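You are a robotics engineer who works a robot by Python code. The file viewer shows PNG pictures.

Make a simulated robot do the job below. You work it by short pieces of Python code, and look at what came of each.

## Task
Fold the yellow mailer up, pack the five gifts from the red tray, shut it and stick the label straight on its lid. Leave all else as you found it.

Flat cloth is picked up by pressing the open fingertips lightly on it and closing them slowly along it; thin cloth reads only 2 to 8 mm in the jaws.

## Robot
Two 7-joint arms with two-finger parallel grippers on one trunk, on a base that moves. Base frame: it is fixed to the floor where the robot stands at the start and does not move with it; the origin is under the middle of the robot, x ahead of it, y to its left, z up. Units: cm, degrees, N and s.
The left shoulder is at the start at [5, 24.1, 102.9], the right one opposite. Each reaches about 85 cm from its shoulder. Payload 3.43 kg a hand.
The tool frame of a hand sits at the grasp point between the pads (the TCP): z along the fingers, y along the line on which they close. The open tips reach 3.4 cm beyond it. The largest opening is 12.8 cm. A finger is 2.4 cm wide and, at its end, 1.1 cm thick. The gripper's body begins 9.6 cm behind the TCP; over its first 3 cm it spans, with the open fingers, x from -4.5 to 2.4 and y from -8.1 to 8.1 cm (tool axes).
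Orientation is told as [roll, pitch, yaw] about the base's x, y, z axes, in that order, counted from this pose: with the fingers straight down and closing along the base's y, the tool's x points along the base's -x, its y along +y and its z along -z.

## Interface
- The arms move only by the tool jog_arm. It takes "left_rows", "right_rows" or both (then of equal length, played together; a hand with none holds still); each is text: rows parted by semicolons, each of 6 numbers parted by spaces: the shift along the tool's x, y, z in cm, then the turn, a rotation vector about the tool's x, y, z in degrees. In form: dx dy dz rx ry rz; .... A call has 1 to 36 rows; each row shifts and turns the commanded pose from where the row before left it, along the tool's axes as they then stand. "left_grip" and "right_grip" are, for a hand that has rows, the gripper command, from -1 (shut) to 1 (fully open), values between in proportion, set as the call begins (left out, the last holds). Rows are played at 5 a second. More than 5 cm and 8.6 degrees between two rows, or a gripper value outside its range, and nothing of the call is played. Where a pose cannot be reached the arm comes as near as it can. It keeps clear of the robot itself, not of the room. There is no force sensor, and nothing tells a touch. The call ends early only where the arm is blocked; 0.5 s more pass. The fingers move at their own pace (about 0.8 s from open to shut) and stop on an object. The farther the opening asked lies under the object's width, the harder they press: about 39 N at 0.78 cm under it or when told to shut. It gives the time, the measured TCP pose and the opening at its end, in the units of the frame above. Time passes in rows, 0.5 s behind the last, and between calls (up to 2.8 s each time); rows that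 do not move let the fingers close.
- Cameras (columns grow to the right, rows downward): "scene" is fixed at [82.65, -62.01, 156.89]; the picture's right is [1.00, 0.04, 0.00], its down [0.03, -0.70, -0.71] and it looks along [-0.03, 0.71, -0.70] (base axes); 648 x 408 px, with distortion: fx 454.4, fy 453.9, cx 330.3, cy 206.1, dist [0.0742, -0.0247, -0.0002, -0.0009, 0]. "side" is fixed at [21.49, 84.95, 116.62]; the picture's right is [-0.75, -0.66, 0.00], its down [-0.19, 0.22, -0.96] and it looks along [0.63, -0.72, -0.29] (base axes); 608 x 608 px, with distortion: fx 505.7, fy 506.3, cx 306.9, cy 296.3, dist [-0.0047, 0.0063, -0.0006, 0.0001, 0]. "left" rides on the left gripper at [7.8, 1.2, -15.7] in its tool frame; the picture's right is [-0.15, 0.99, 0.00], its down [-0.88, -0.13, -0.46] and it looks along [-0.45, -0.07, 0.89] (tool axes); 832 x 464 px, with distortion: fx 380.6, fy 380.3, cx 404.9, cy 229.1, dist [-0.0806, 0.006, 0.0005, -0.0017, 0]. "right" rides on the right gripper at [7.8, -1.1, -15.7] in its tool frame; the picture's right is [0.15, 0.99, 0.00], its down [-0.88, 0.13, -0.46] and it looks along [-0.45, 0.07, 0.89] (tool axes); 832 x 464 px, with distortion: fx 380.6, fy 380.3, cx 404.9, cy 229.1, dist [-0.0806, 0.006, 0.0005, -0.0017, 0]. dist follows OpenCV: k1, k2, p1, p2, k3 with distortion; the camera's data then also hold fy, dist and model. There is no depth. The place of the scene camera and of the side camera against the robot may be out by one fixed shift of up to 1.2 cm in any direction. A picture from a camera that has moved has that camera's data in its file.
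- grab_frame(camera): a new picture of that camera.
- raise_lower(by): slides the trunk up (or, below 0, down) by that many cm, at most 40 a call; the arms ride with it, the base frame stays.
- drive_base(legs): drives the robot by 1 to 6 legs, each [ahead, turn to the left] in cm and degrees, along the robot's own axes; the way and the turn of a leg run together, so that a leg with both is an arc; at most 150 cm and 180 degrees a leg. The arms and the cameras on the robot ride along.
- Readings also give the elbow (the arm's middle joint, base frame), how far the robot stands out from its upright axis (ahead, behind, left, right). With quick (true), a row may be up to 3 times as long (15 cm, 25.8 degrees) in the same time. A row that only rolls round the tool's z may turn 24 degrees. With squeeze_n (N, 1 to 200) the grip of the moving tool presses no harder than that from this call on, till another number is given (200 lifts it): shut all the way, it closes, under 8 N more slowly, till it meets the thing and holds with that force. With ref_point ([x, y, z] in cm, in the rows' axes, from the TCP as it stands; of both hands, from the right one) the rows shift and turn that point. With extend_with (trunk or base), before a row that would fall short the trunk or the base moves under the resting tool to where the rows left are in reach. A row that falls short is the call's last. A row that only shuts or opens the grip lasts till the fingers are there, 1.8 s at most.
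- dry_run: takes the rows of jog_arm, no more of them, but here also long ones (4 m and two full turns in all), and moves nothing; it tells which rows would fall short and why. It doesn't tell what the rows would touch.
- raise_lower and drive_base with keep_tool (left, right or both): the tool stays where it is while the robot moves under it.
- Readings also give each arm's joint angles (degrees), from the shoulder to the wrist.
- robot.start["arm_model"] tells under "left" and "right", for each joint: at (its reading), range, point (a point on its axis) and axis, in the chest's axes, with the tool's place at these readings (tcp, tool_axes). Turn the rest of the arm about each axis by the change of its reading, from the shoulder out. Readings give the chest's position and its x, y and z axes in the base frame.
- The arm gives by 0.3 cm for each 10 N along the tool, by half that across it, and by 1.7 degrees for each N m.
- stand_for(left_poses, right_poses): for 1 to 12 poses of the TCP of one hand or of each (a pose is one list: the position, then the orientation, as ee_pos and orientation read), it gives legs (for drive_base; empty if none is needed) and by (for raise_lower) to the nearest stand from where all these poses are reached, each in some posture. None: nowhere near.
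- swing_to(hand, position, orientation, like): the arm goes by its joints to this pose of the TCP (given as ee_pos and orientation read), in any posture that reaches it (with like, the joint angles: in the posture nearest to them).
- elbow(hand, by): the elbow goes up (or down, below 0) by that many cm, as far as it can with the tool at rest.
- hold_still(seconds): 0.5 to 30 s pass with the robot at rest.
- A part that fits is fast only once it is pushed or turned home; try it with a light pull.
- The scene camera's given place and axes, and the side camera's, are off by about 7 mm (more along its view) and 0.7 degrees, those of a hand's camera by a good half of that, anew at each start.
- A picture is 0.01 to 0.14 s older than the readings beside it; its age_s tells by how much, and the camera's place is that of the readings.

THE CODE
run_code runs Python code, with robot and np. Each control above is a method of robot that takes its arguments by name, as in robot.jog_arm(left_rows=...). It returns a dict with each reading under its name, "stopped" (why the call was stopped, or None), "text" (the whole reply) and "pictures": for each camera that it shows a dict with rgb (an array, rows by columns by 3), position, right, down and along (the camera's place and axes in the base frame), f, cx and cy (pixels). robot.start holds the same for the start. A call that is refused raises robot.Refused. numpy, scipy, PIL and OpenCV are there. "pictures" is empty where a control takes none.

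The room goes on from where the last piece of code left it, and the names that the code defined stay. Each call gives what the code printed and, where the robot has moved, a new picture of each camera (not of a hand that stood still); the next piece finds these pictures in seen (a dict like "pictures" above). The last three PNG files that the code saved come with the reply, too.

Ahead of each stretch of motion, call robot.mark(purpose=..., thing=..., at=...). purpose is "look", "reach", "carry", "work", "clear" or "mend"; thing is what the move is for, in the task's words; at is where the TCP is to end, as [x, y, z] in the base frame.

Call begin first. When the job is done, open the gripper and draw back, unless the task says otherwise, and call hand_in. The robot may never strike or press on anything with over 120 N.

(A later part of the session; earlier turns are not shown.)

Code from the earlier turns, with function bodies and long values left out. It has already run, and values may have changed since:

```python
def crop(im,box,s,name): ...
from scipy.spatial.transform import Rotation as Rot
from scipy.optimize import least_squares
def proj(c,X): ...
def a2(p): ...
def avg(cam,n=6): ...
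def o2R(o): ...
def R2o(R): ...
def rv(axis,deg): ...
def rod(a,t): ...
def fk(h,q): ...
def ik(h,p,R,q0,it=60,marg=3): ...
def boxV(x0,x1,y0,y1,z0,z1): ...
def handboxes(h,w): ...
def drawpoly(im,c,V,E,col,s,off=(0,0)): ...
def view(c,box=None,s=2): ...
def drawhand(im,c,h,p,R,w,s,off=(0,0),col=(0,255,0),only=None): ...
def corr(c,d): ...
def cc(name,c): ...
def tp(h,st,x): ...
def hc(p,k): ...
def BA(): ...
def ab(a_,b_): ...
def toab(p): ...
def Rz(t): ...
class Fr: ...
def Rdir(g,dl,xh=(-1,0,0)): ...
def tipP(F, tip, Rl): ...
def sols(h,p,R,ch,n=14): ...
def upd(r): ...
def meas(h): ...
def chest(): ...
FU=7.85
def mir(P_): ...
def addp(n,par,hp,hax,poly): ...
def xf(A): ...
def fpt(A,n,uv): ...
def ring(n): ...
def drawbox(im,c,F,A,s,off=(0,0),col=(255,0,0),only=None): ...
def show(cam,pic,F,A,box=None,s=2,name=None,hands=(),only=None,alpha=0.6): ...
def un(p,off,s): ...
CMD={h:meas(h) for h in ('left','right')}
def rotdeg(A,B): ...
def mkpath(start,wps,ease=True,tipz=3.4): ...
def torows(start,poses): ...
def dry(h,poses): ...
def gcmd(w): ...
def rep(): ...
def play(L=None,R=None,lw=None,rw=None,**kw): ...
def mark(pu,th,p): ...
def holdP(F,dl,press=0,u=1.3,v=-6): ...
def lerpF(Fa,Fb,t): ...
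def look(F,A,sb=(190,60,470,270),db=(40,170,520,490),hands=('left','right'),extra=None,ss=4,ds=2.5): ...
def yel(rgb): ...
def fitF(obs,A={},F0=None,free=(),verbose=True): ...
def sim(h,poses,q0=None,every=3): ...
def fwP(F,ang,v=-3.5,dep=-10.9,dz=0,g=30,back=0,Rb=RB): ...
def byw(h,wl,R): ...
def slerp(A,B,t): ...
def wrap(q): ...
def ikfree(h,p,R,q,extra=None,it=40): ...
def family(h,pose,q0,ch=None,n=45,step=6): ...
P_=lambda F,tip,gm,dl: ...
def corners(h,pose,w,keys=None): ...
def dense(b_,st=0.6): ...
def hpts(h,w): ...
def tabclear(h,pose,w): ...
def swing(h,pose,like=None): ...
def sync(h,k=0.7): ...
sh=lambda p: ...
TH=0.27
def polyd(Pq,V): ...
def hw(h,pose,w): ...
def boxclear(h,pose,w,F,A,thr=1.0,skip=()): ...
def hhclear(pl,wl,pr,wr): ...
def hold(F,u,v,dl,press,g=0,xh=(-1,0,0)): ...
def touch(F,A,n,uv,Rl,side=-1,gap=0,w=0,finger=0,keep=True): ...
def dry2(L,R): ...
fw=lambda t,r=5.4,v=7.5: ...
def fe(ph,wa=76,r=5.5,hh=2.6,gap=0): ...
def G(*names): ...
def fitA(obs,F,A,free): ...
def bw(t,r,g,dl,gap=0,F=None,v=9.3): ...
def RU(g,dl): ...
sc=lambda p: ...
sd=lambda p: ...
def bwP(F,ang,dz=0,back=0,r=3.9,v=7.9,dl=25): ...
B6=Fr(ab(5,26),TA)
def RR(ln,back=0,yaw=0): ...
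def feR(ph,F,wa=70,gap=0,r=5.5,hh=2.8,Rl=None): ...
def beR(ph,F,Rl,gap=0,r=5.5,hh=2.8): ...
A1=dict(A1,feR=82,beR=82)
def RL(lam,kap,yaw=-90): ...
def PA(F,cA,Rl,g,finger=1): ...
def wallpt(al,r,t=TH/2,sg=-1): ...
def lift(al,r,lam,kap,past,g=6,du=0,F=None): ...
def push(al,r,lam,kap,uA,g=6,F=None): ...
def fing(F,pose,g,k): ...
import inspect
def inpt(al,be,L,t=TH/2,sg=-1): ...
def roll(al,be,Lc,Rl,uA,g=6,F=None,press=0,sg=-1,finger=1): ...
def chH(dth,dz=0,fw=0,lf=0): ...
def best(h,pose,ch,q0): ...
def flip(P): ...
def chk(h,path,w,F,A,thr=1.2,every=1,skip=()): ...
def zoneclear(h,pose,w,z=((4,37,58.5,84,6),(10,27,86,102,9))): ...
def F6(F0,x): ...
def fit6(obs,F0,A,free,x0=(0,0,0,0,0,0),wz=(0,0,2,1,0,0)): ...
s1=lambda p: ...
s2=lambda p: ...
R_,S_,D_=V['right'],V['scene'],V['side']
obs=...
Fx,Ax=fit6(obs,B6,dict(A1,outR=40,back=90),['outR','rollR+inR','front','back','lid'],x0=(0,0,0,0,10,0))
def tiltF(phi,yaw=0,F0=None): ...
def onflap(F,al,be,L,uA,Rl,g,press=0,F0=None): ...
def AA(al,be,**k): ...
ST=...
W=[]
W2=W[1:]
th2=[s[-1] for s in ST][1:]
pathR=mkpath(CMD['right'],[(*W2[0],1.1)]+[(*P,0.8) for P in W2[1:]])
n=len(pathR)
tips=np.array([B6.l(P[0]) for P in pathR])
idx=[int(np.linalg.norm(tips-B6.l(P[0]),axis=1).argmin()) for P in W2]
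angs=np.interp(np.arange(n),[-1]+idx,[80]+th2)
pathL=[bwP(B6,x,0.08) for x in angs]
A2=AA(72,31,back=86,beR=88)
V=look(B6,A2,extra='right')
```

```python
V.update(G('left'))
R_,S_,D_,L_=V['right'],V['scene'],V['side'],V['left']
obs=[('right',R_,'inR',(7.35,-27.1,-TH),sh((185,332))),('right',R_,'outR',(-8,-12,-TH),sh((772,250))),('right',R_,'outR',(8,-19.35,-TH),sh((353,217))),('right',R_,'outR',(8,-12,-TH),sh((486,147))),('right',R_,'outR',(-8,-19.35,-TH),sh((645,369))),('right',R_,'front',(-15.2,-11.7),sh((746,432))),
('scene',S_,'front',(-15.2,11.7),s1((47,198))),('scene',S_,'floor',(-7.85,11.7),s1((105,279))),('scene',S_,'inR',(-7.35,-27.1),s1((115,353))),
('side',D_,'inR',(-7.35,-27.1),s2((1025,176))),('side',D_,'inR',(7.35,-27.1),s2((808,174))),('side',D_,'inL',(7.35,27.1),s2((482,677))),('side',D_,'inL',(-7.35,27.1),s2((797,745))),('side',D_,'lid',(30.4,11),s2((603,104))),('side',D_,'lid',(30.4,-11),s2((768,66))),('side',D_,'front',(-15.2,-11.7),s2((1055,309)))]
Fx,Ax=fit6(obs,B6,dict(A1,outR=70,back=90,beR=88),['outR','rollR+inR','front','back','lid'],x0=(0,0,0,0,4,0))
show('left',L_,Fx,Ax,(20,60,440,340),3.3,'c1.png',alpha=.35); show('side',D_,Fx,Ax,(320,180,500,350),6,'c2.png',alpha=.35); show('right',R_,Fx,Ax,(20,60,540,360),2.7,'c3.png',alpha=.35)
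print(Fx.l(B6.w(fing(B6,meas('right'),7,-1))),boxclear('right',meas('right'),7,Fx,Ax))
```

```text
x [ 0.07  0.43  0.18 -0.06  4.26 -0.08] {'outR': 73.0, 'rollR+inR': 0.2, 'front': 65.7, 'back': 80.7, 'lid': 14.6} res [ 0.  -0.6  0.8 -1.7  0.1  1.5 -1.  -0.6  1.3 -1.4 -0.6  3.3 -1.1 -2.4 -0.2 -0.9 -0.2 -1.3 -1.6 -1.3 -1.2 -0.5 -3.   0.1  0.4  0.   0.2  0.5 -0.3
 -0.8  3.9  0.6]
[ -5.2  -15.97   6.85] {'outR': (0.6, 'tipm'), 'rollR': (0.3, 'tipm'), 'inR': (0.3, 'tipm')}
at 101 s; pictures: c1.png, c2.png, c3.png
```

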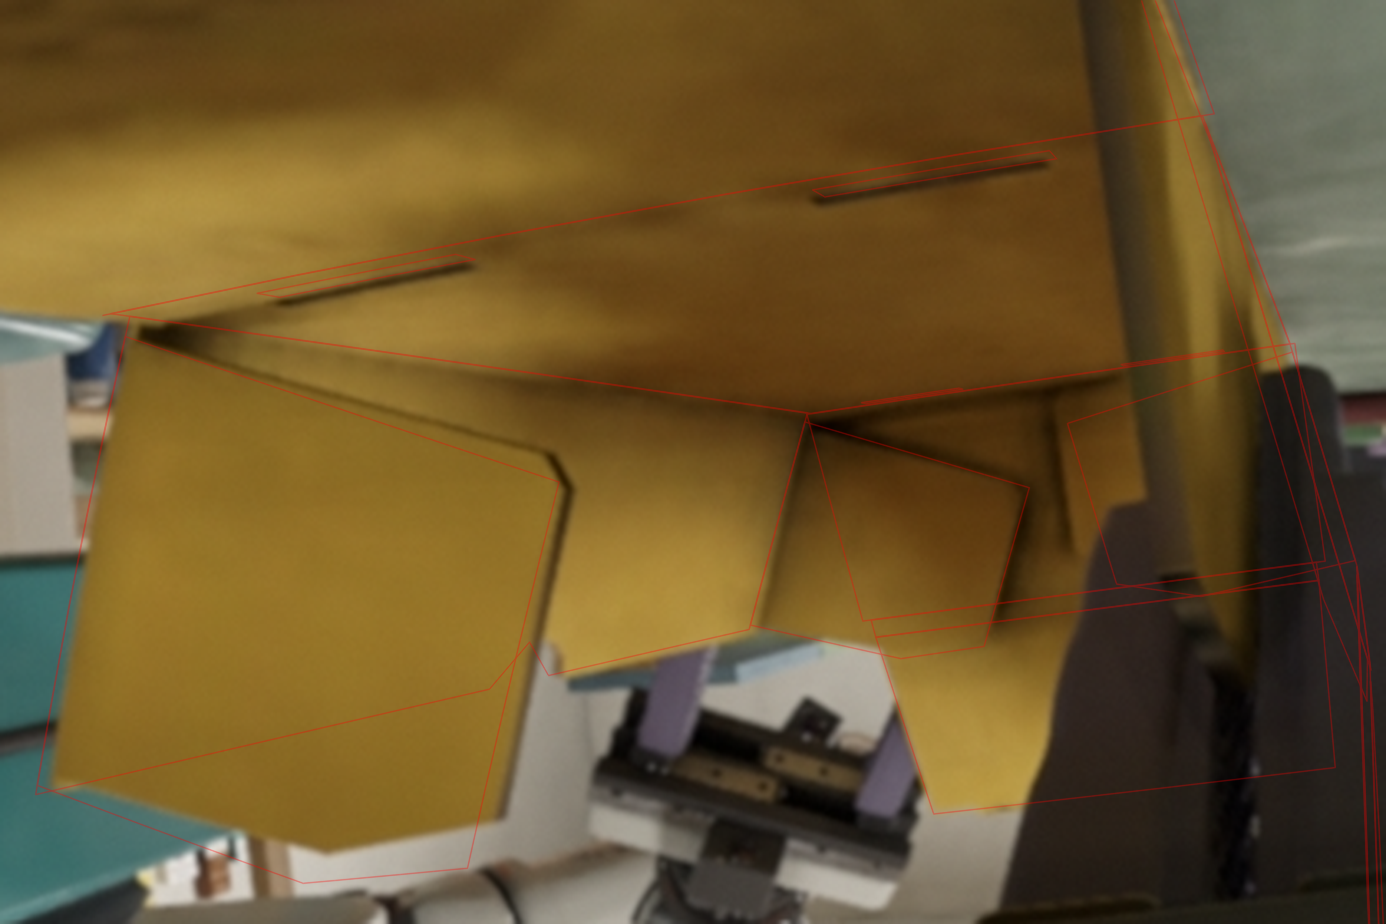

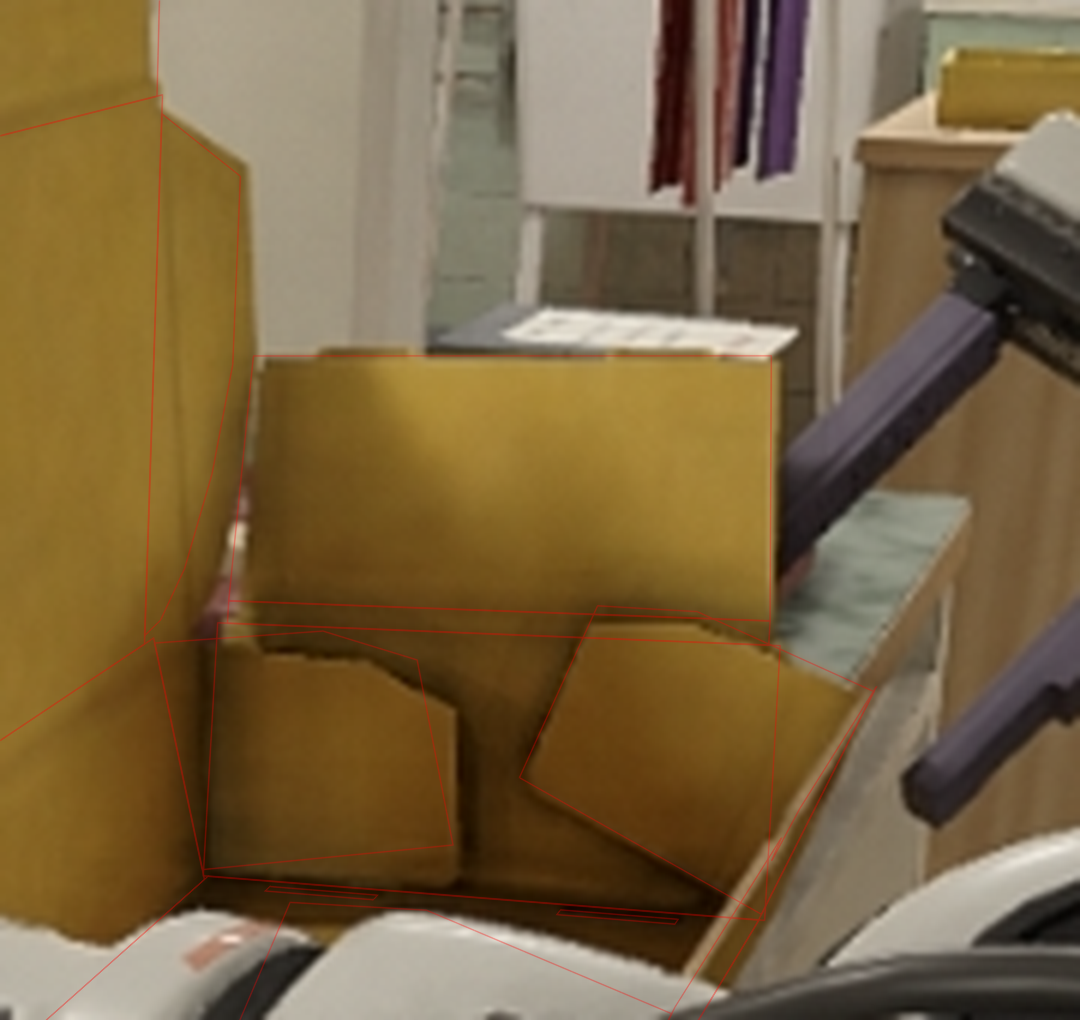

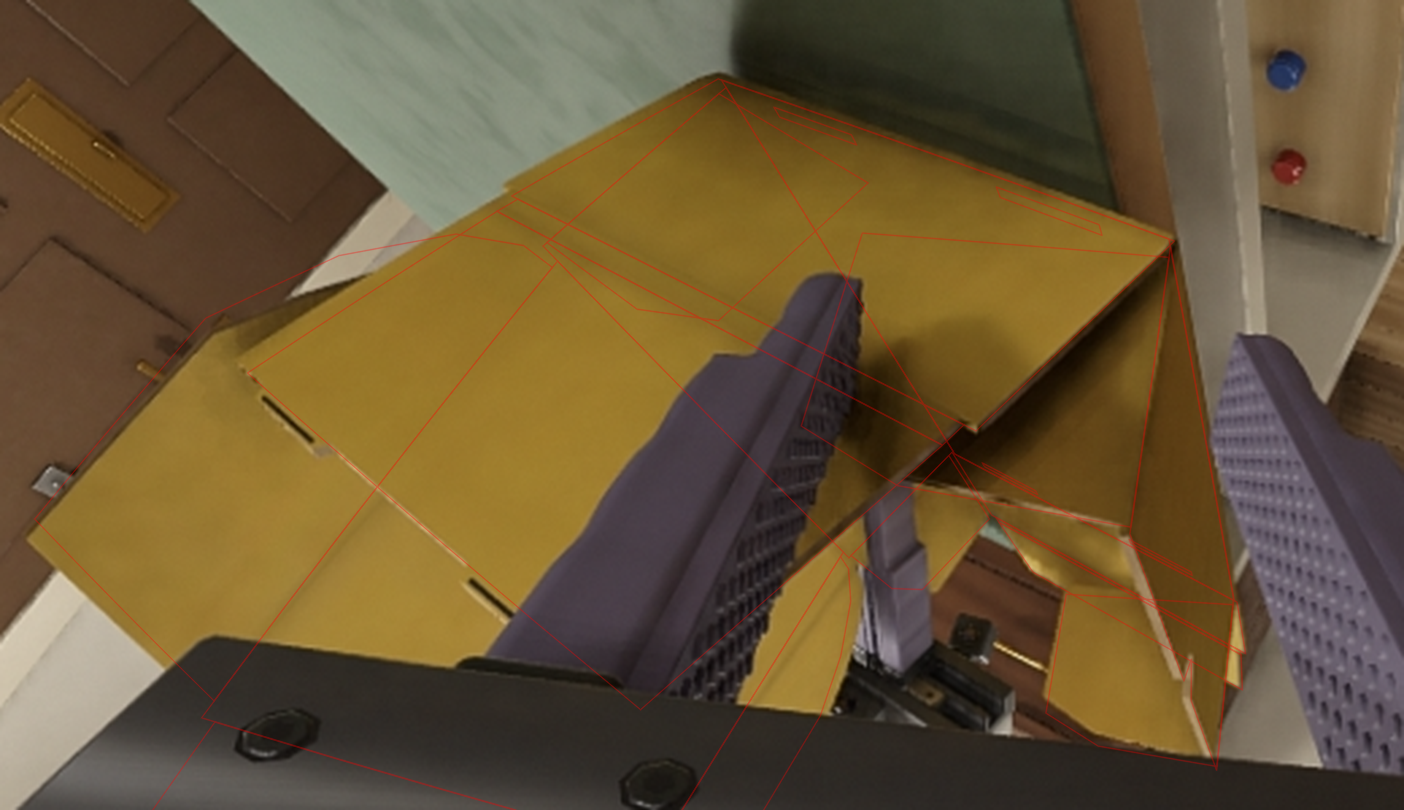

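```python
ST=[(1,0,77,4,1.0,-4.6,89.5),(0,0,82,8,1.3,-3.6,90.3),(0,0,87,12,1.4,-1.8,90.3)]
W=[]
for phi,yw,al,be,L,uA,th in ST:
    F=tiltF(phi,yw); P=onflap(F,al,be,L,uA,RL(40,32),7); W.append(P)
    print(al,fing(B6,P,7,-1).round(2),fing(B6,P,7,1).round(2),boxclear('right',P,7,F,AA(al,be,back=th+phi),1.2))
pathR=mkpath(CMD['right'],[(*W[0],0.35),(*W[1],0.7),(*W[2],0.6)]); n=len(pathR)
tips=np.array([B6.l(P[0]) for P in pathR]); idx=[int(np.linalg.norm(tips-B6.l(P[0]),axis=1).argmin()) for P in W]; print(n,idx)
angs=np.interp(np.arange(n),[-1]+idx,[86]+[s[-1] for s in ST]); pathL=[bwP(B6,x,0.05) for x in angs]
if dry2(pathL,pathR):
    mark('work',"yellow mailer's right side wall and front wall",W[-1][0])
    r=play(L=pathL,R=pathR,lw=0,rw=7)
    A2=AA(87,12,back=90,beR=88,front=86,feR=88)
    V=G('scene','side','left','right')
    show('left',V['left'],B6,A2,(20,60,440,340),3.3,'c1.png',alpha=.35); show('side',V['side'],B6,A2,(320,180,500,350),6,'c2.png',alpha=.35); show('right',V['right'],B6,A2,(20,60,540,360),2.7,'c3.png',alpha=.35)
```

```text
77 [ -4.45 -15.13   8.31] [-11.32 -12.37   5.02] {'front': (0.5, 'tipp'), 'feR': (0.8, 'tipp'), 'rollR': (0.7, 'tipm'), 'inR': (0.0, 'tipm')}
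82 [ -3.6  -14.26   8.56] [-10.47 -11.5    5.27] {'front': (0.0, 'tipp'), 'feR': (0.0, 'tipp'), 'rollR': (0.8, 'tipm'), 'inR': (0.0, 'tipm')}
87 [ -1.8  -13.31   8.73] [ -8.67 -10.55   5.44] {'front': (0.1, 'tipp'), 'feR': (0.0, 'tipp'), 'outR': (0.6, 'tipp'), 'rollR': (0.7, 'tipm'), 'inR': (0.0, 'tipm')}
7 [0, 2, 6]
every row is in reach
["left joints allow a turn about the tool's z of: [90.0, -270.0]", "right joints allow a turn about the tool's z of: [220.0, -280.0]"]
left meas [63.57 39.36 90.7 ] dev [0.18 0.08 0.15] rot [ 0.01 -0.04 -0.27] w 0.26 q [ 32.  60. -29.  76. 129. -77. -84.] elb [27.71, 57.19, 101.26]
right meas [55.79 11.09 94.48] dev [ 0.05 -0.34 -0.12] rot [ 0.23  0.3  -0.31] w 7.02 q [ 82.  40. -92. 132.  48. -50.  15.] elb [47.95, -34.62, 110.78]
t 102.9 chest z 114.04
at 103 s; pictures: scene, right, left, side, c1.png, c2.png, c3.png
```

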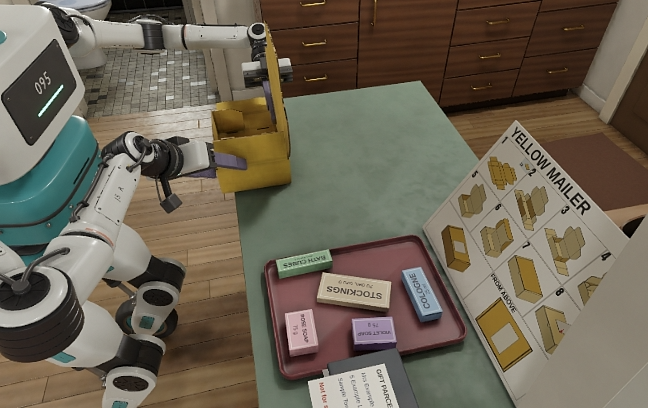

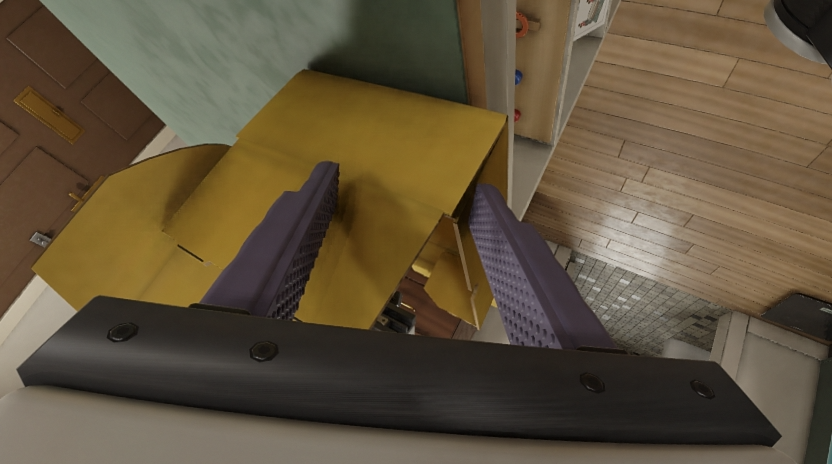

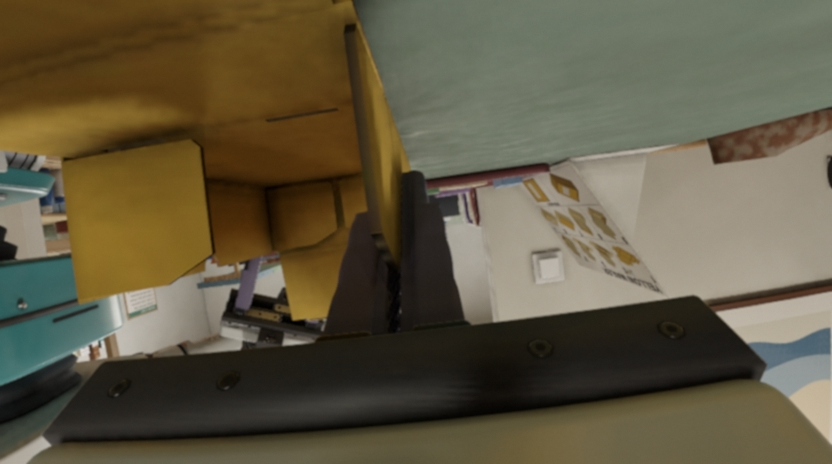

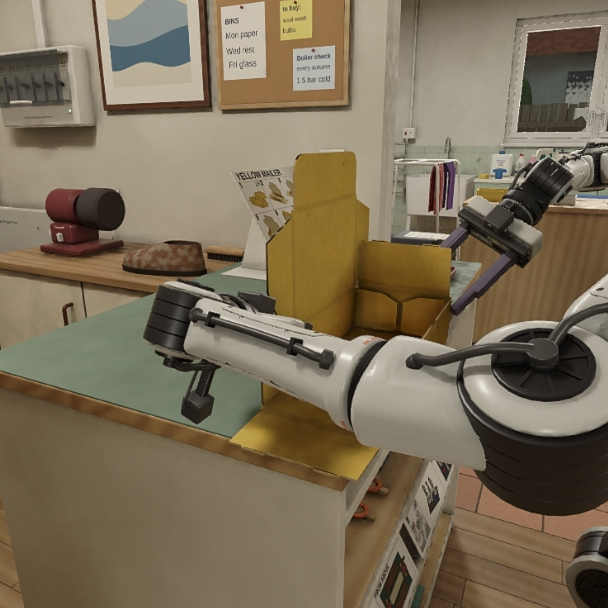

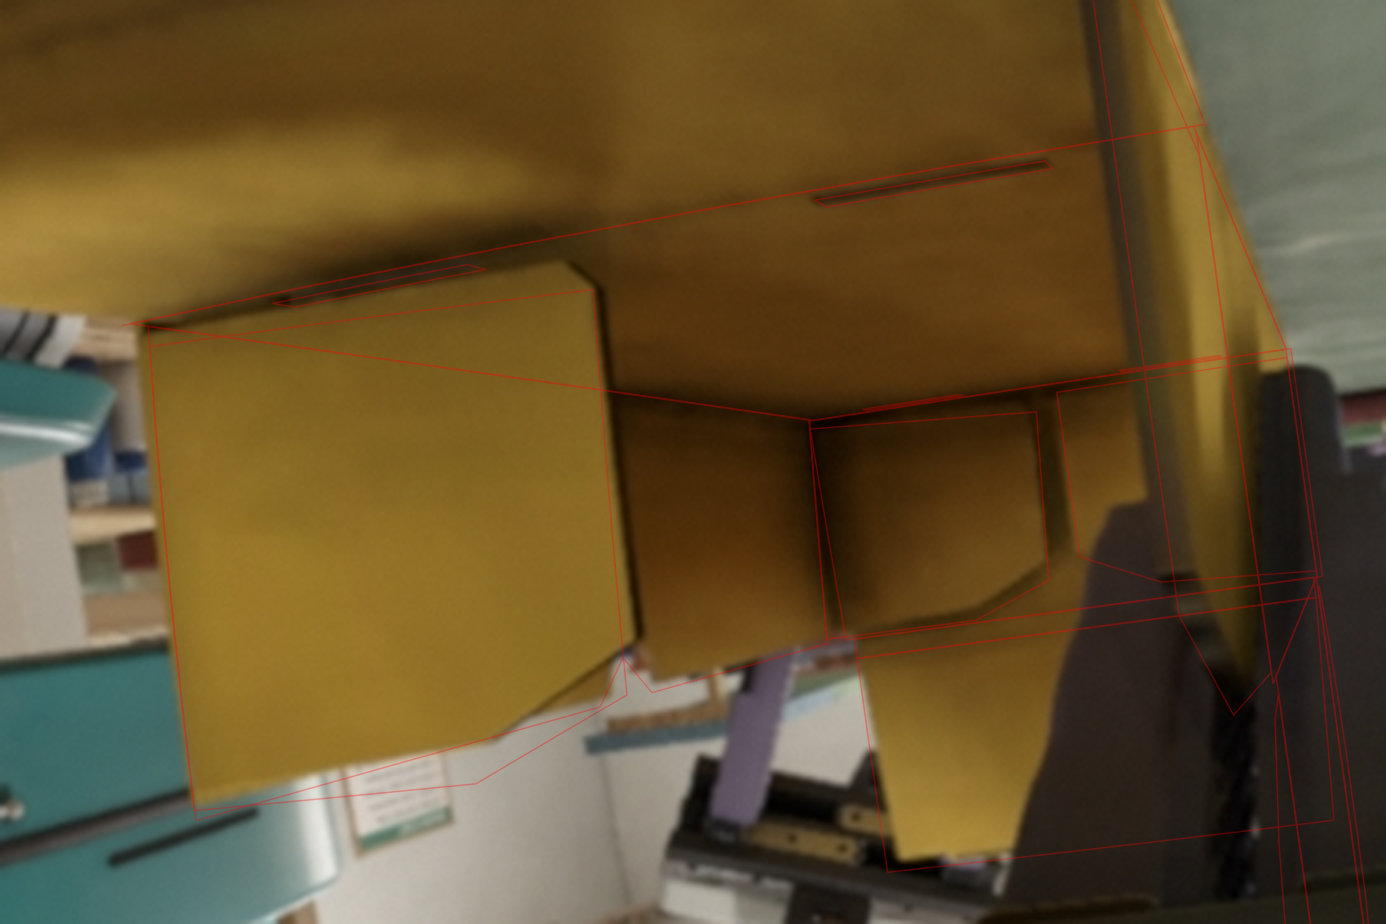

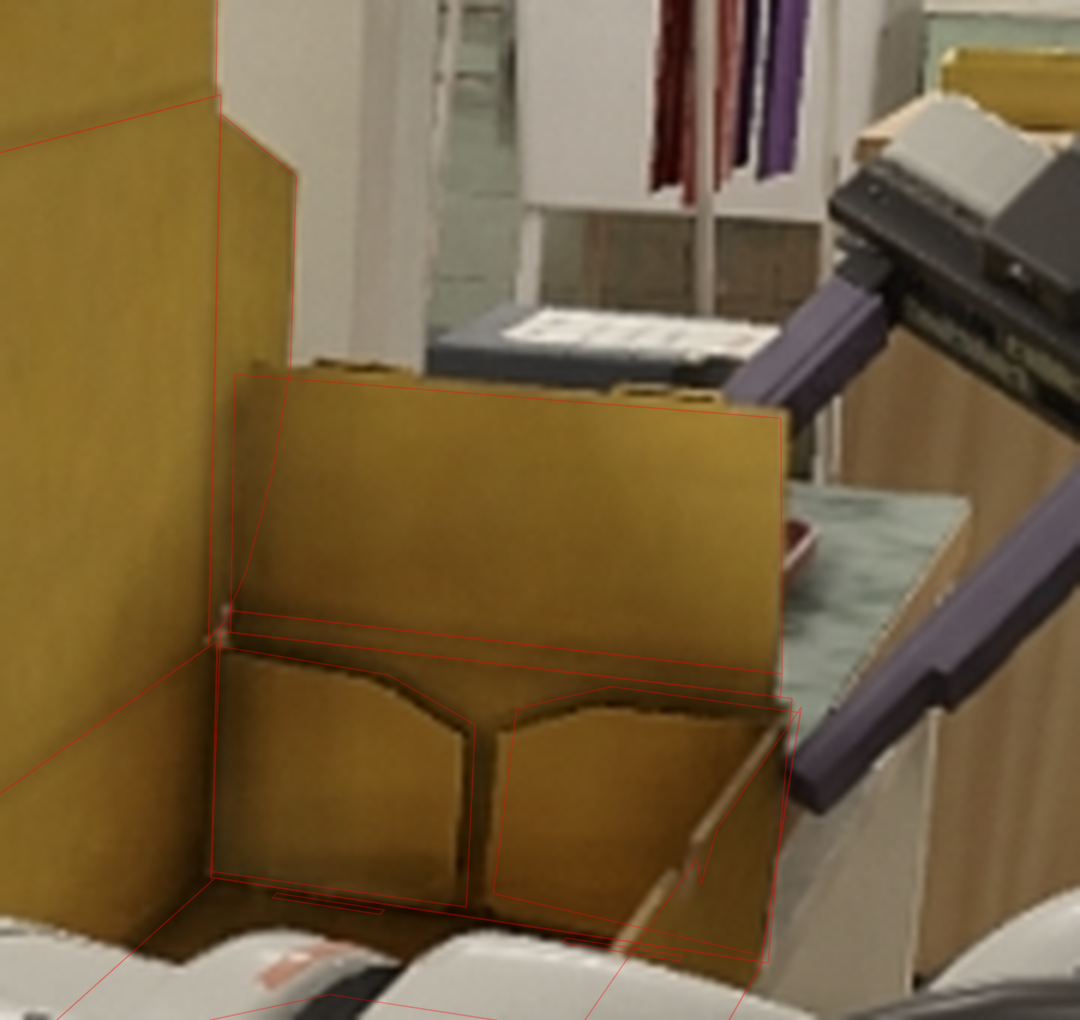

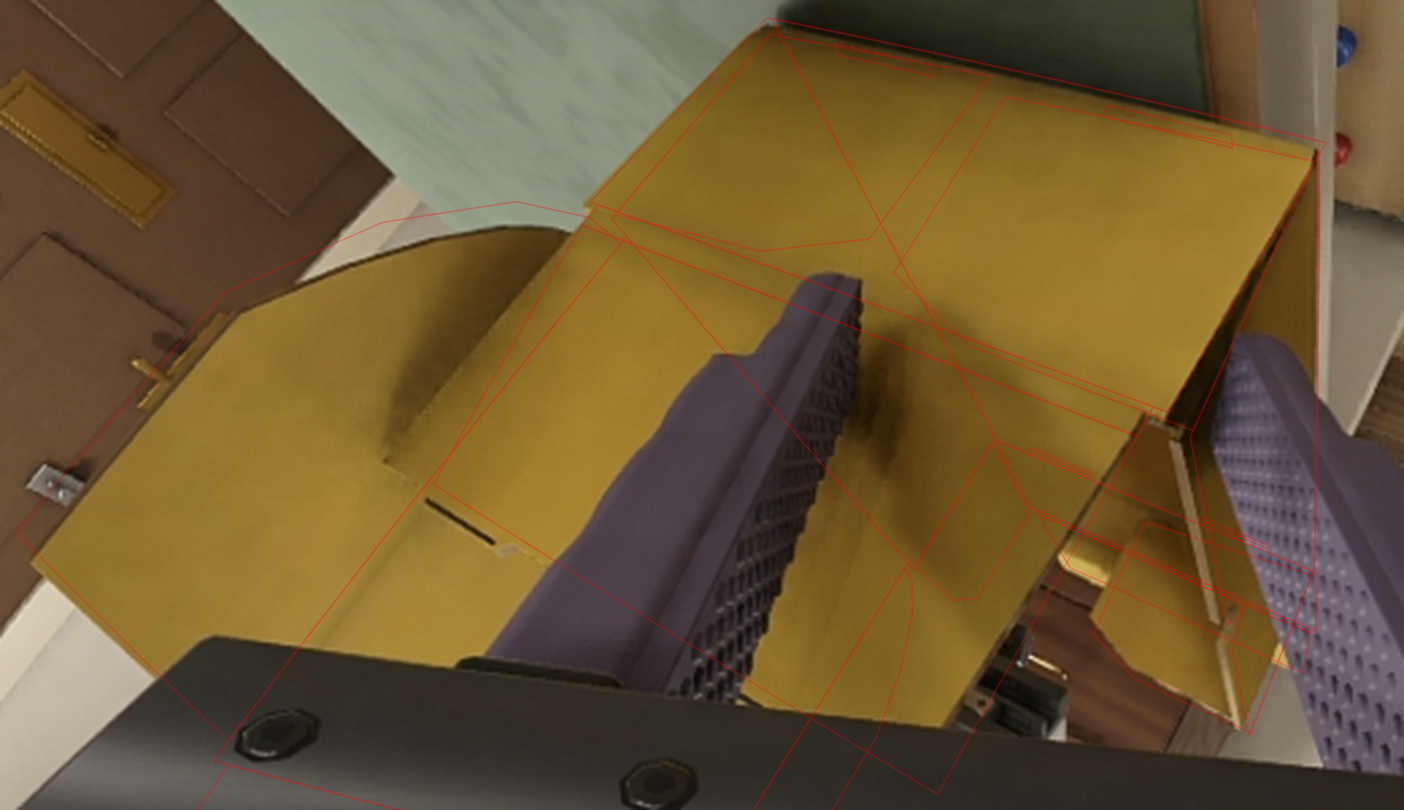

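```python
ST=[(25,1.7,37,-1.9),(45,2.2,30,-1.9),(65,2.8,16,-1.87),(85,3.4,1,-1.85)]
W=[onflap(B6,90,be,L,uA,RL(lam,32),7,press=0.12) for be,L,lam,uA in ST]
P,cont=roll(90,97,2.9,RL(-2,32),-1.85,g=7,press=0.12); W.append(flip(P)); print('cont',cont)
for P,be in zip(W,[25,45,65,85,97]): print(be,fing(B6,P,7,-1).round(2),fing(B6,P,7,1).round(2),boxclear('right',P,7,B6,AA(90,be,back=90,front=87,feR=90,beR=90),1.0),hhclear(CMD['left'],.3,P,7))
pathR=mkpath(CMD['right'],[(*P,0.6,5) for P in W]); print(len(pathR)); q=sim('right',pathR,every=4)
r=dry('right',pathR)
if r['text'].startswith('every'):
    mark('work',"yellow mailer's right inner wall",W[-1][0])
    r=play(R=pathR,rw=7)
    A2=AA(90,97,back=90,beR=90,front=87,feR=90)
    V=G('scene','side','left','right')
    show('left',V['left'],B6,A2,(20,60,440,340),3.3,'c1.png',alpha=.35); show('side',V['side'],B6,A2,(320,200,500,370),6,'c2.png',alpha=.35); show('right',V['right'],B6,A2,(20,60,640,400),2.3,'c3.png',alpha=.35)
```

```text
cont 1.8059691264603972
25 [ -1.9  -12.22   8.93] [-8.77 -9.63  5.5 ] {'front': (0.0, 'tipp'), 'feR': (0.8, 'tipp'), 'outR': (1.0, 'tipm'), 'rollR': (0.5, 'tipm'), 'inR': (0.0, 'tipm')} (21.3, 'tipm', 'tipm')
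45 [ -1.9  -11.31   9.05] [-8.77 -9.16  5.33] {'front': (0.0, 'tipp'), 'outR': (0.8, 'tipm'), 'rollR': (0.2, 'tipm'), 'inR': (0.0, 'tipm')} (20.4, 'tipm', 'tipm')
65 [ -1.87 -10.27   8.9 ] [-8.74 -9.09  4.78] {'front': (0.0, 'tipp'), 'rollR': (0.5, 'tipm'), 'inR': (0.0, 'tipm')} (19.2, 'tipm', 'tipm')
85 [-1.85 -9.3   8.25] [-8.72 -9.23  3.96] {'front': (0.0, 'tipp'), 'inR': (0.0, 'tipm')} (18.1, 'tipm', 'tipm')
97 [-1.85 -8.59  7.69] [-8.72 -8.74  3.4 ] {'front': (0.0, 'tipp'), 'inR': (0.0, 'tipm')} (17.3, 'tipm', 'tipm')
12
0 [ 83.  38. -92. 132.  48. -52.  15.] elb [ 30. -42.  -3.] wr [ 31. -12.  -4.] 0.0 0.0
4 [ 91.  24. -93. 127.  54. -68.  16.] elb [ 34. -35.   1.] wr [29. -5. -1.] 0.0 0.0
8 [ 98.   8. -96. 118.  62. -82.  14.] elb [ 36. -26.   4.] wr [28.  2.  0.] 0.0 0.0
11 [100.  -0. -98. 113.  65. -87.  12.] elb [ 36. -22.   5.] wr [27.  6. -0.] 0.0 0.0
every row is in reach
["right joints allow a turn about the tool's z of: [180.0, -190.0]"]
left meas [63.52 39.4  90.69] dev [0.13 0.12 0.14] rot [ 0.2   0.01 -0.48] w 0.26 q [ 33.  61. -30.  76. 129. -78. -84.] elb [27.96, 57.44, 100.96]
right meas [54.32 16.19 93.99] dev [ 0.04 -0.26  0.27] rot [ 0.25 -0.14 -0.69] w 7.02 q [101.   0. -98. 113.  66. -87.  13.] elb [52.59, -14.34, 119.76]
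t 105.6 chest z 113.94
at 106 s; pictures: scene, right, side, c1.png, c2.png, c3.png
```

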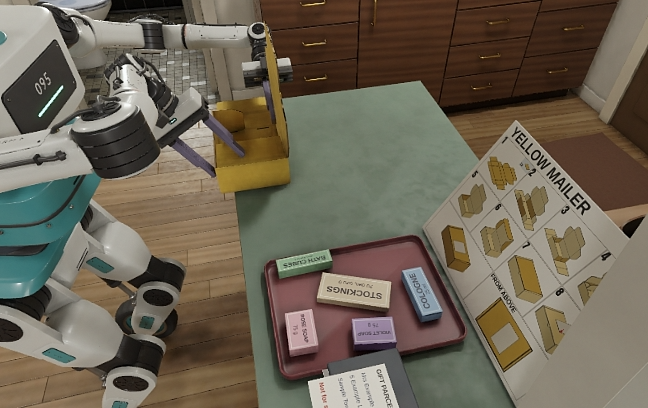

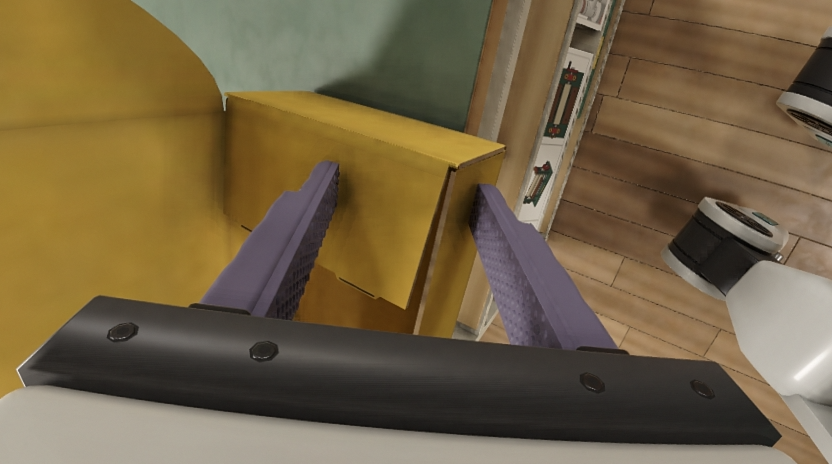

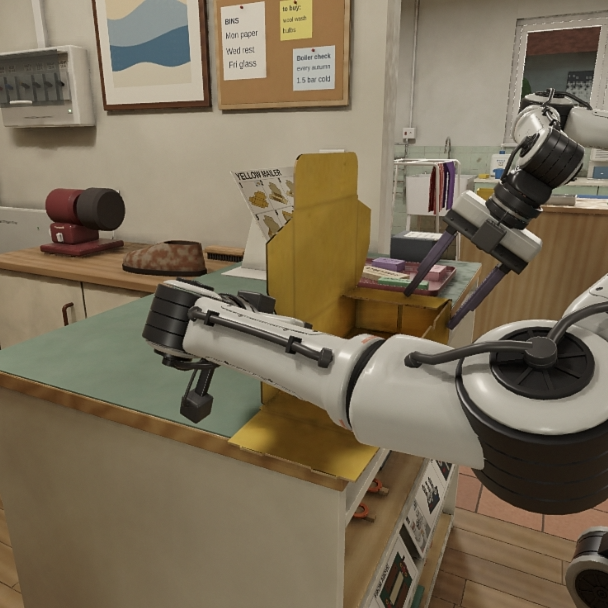

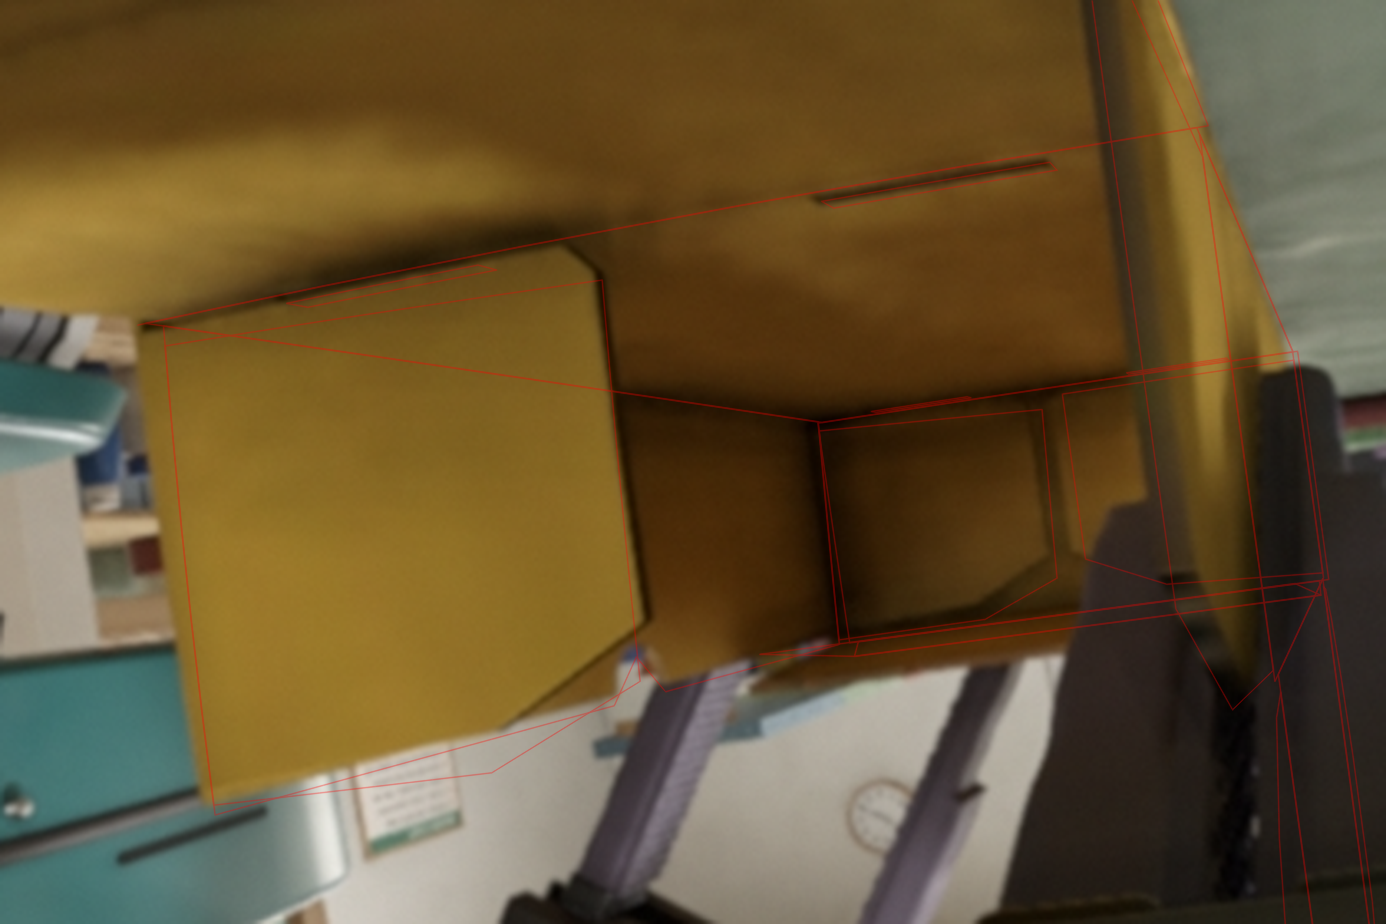

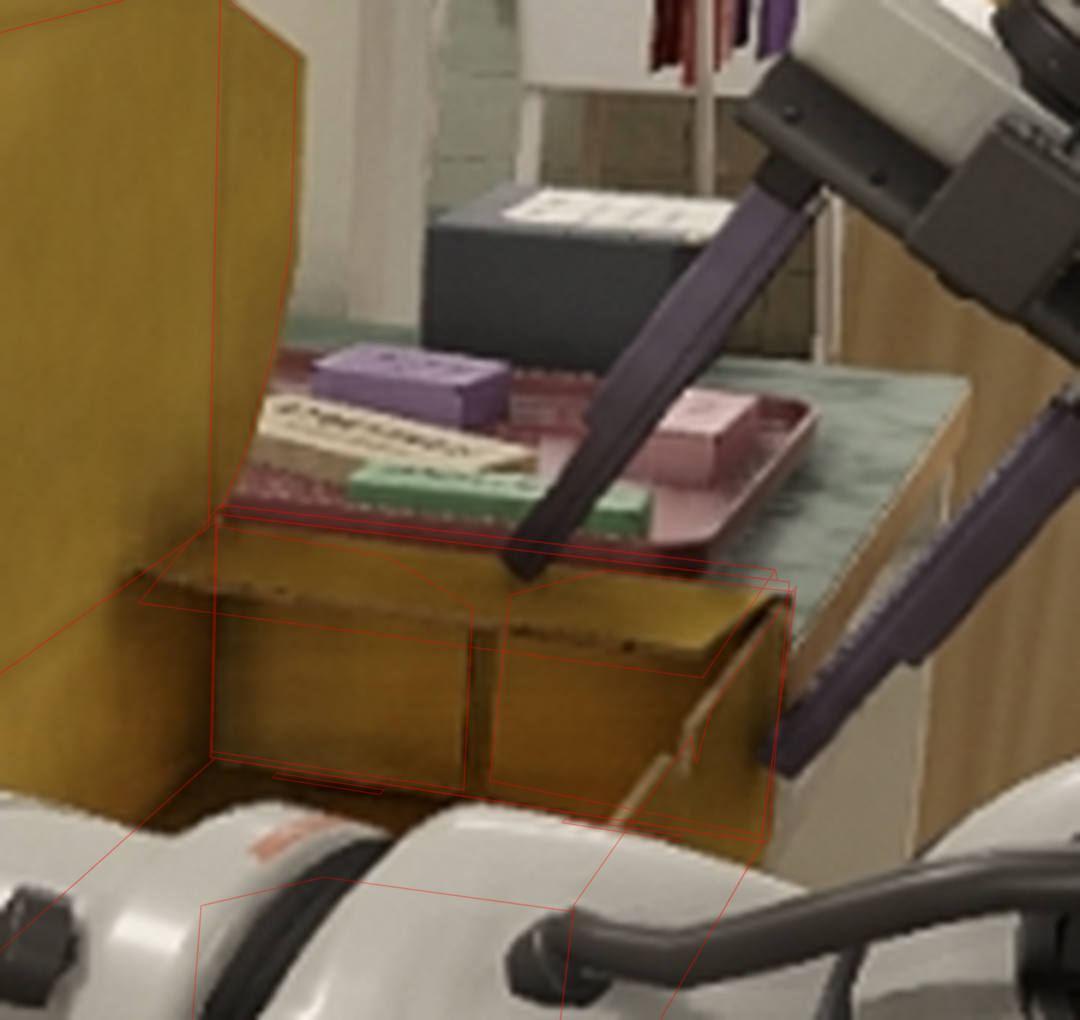

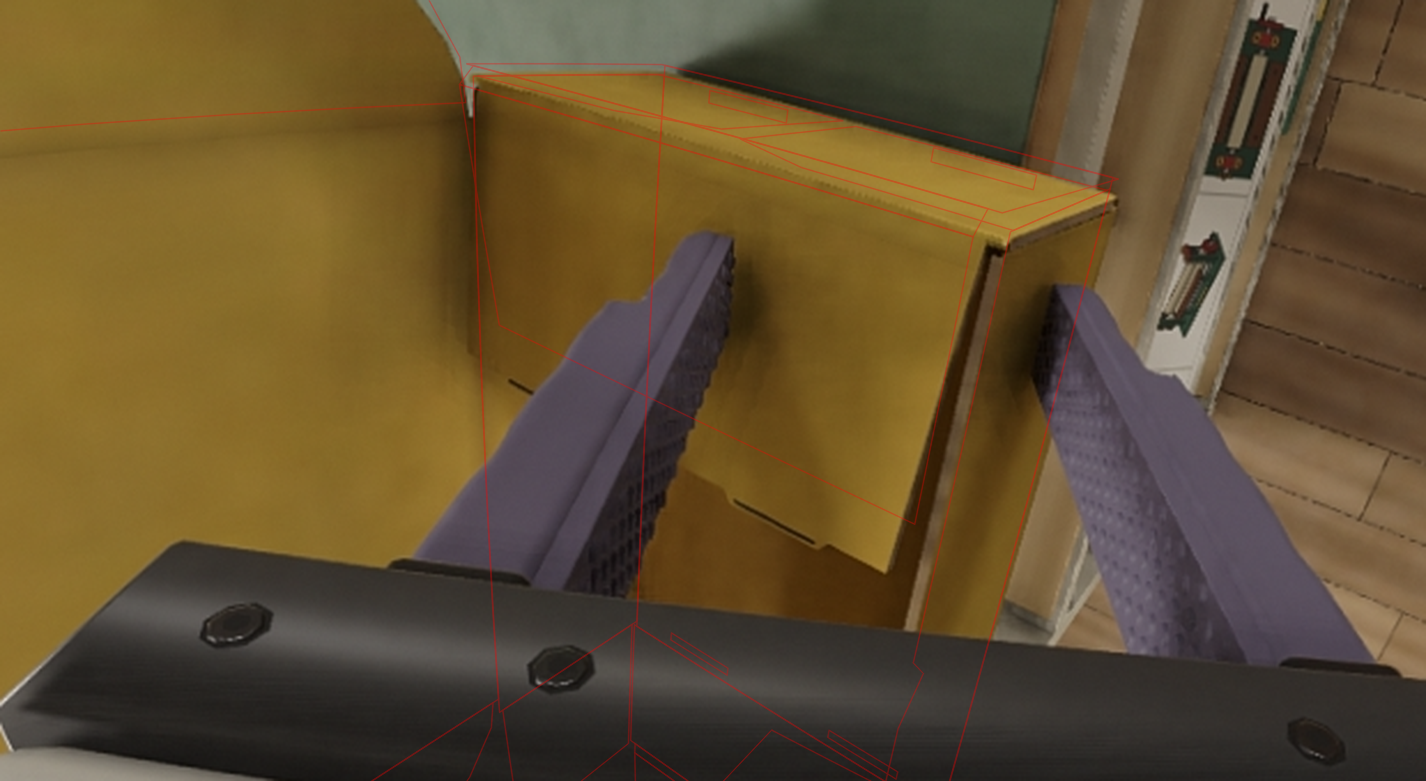

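```python
R_,S_,D_,L_=V['right'],V['scene'],V['side'],V['left']
h1=lambda p:un(p,(20,60),2.3); d1=lambda p:un(p,(320,200),6); l1=lambda p:un(p,(20,60),3.3)
obs=[('right',R_,'outR',(-8,-19.35,-TH),h1((1010,247))),('right',R_,'outR',(-8,-12,-TH),h1((1116,199))),('right',R_,'outR',(8,-19.35,-TH),h1((473,75))),('right',R_,'outR',(8,-12,-TH),h1((680,72))),
('right',R_,'inR',(-7.35,-27.1,-TH),h1((888,572))),('right',R_,'inR',(7.35,-27.1,-TH),h1((470,352))),('right',R_,'front',(-15.2,-11.7,-TH/2),h1((994,256))),
('side',D_,'inR',(7.35,-27.1,-TH/2),d1((133,572))),('side',D_,'inR',(-7.35,-27.1,-TH/2),d1((712,652))),
('left',L_,'floor',(-7.85,11.7),l1((142,326))),('left',L_,'floor',(5.8,11.4),l1((1048,162))),('left',L_,'floor',(2.6,11.4),l1((818,200))),('left',L_,'front',(-15.2,11.7,-TH/2),l1((201,805)))]
Fx,Ax=fit6(obs,B6,AA(90,90,back=90,beR=90,front=88,feR=90),['outR','rollR','inR','front'],wz=(0,0,10,5,5,0))
print(Fx.l(B6.w(fing(B6,meas('right'),7,-1))),Fx.l(B6.w(fing(B6,meas('right'),7,1))),boxclear('right',meas('right'),7,Fx,Ax))
show('right',R_,Fx,Ax,(200,70,540,330),4,'c1.png',alpha=.3); crop(R_['rgb'],(410,130,520,220),10,'c2.png'); crop(S_['rgb'],(195,85,305,200),8,'c3.png')
```

```text
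x [-0.08  0.42  0.02  0.24 -0.05 -0.76] {'outR': 91.8, 'rollR': 28.1, 'inR': 61.2, 'front': 91.4} res [-0.8 -1.1  3.3 -2.  -0.2  1.3 -5.8 -1.   0.8  0.6 -0.  -0.4  0.5  1.   0.6  0.  -1.2 -0.6 -3.6 -0.9  0.6 -0.6 -0.4 -0.3  2.4  6.2]
[-1.67 -9.42  8.  ] [-8.53 -9.58  3.69] {'front': (0.0, 'tipp'), 'feR': (1.0, 'tipp'), 'rollR': (0.8, 'tipm'), 'inR': (0.0, 'tipm')}
at 106 s; pictures: c1.png, c2.png, c3.png
```

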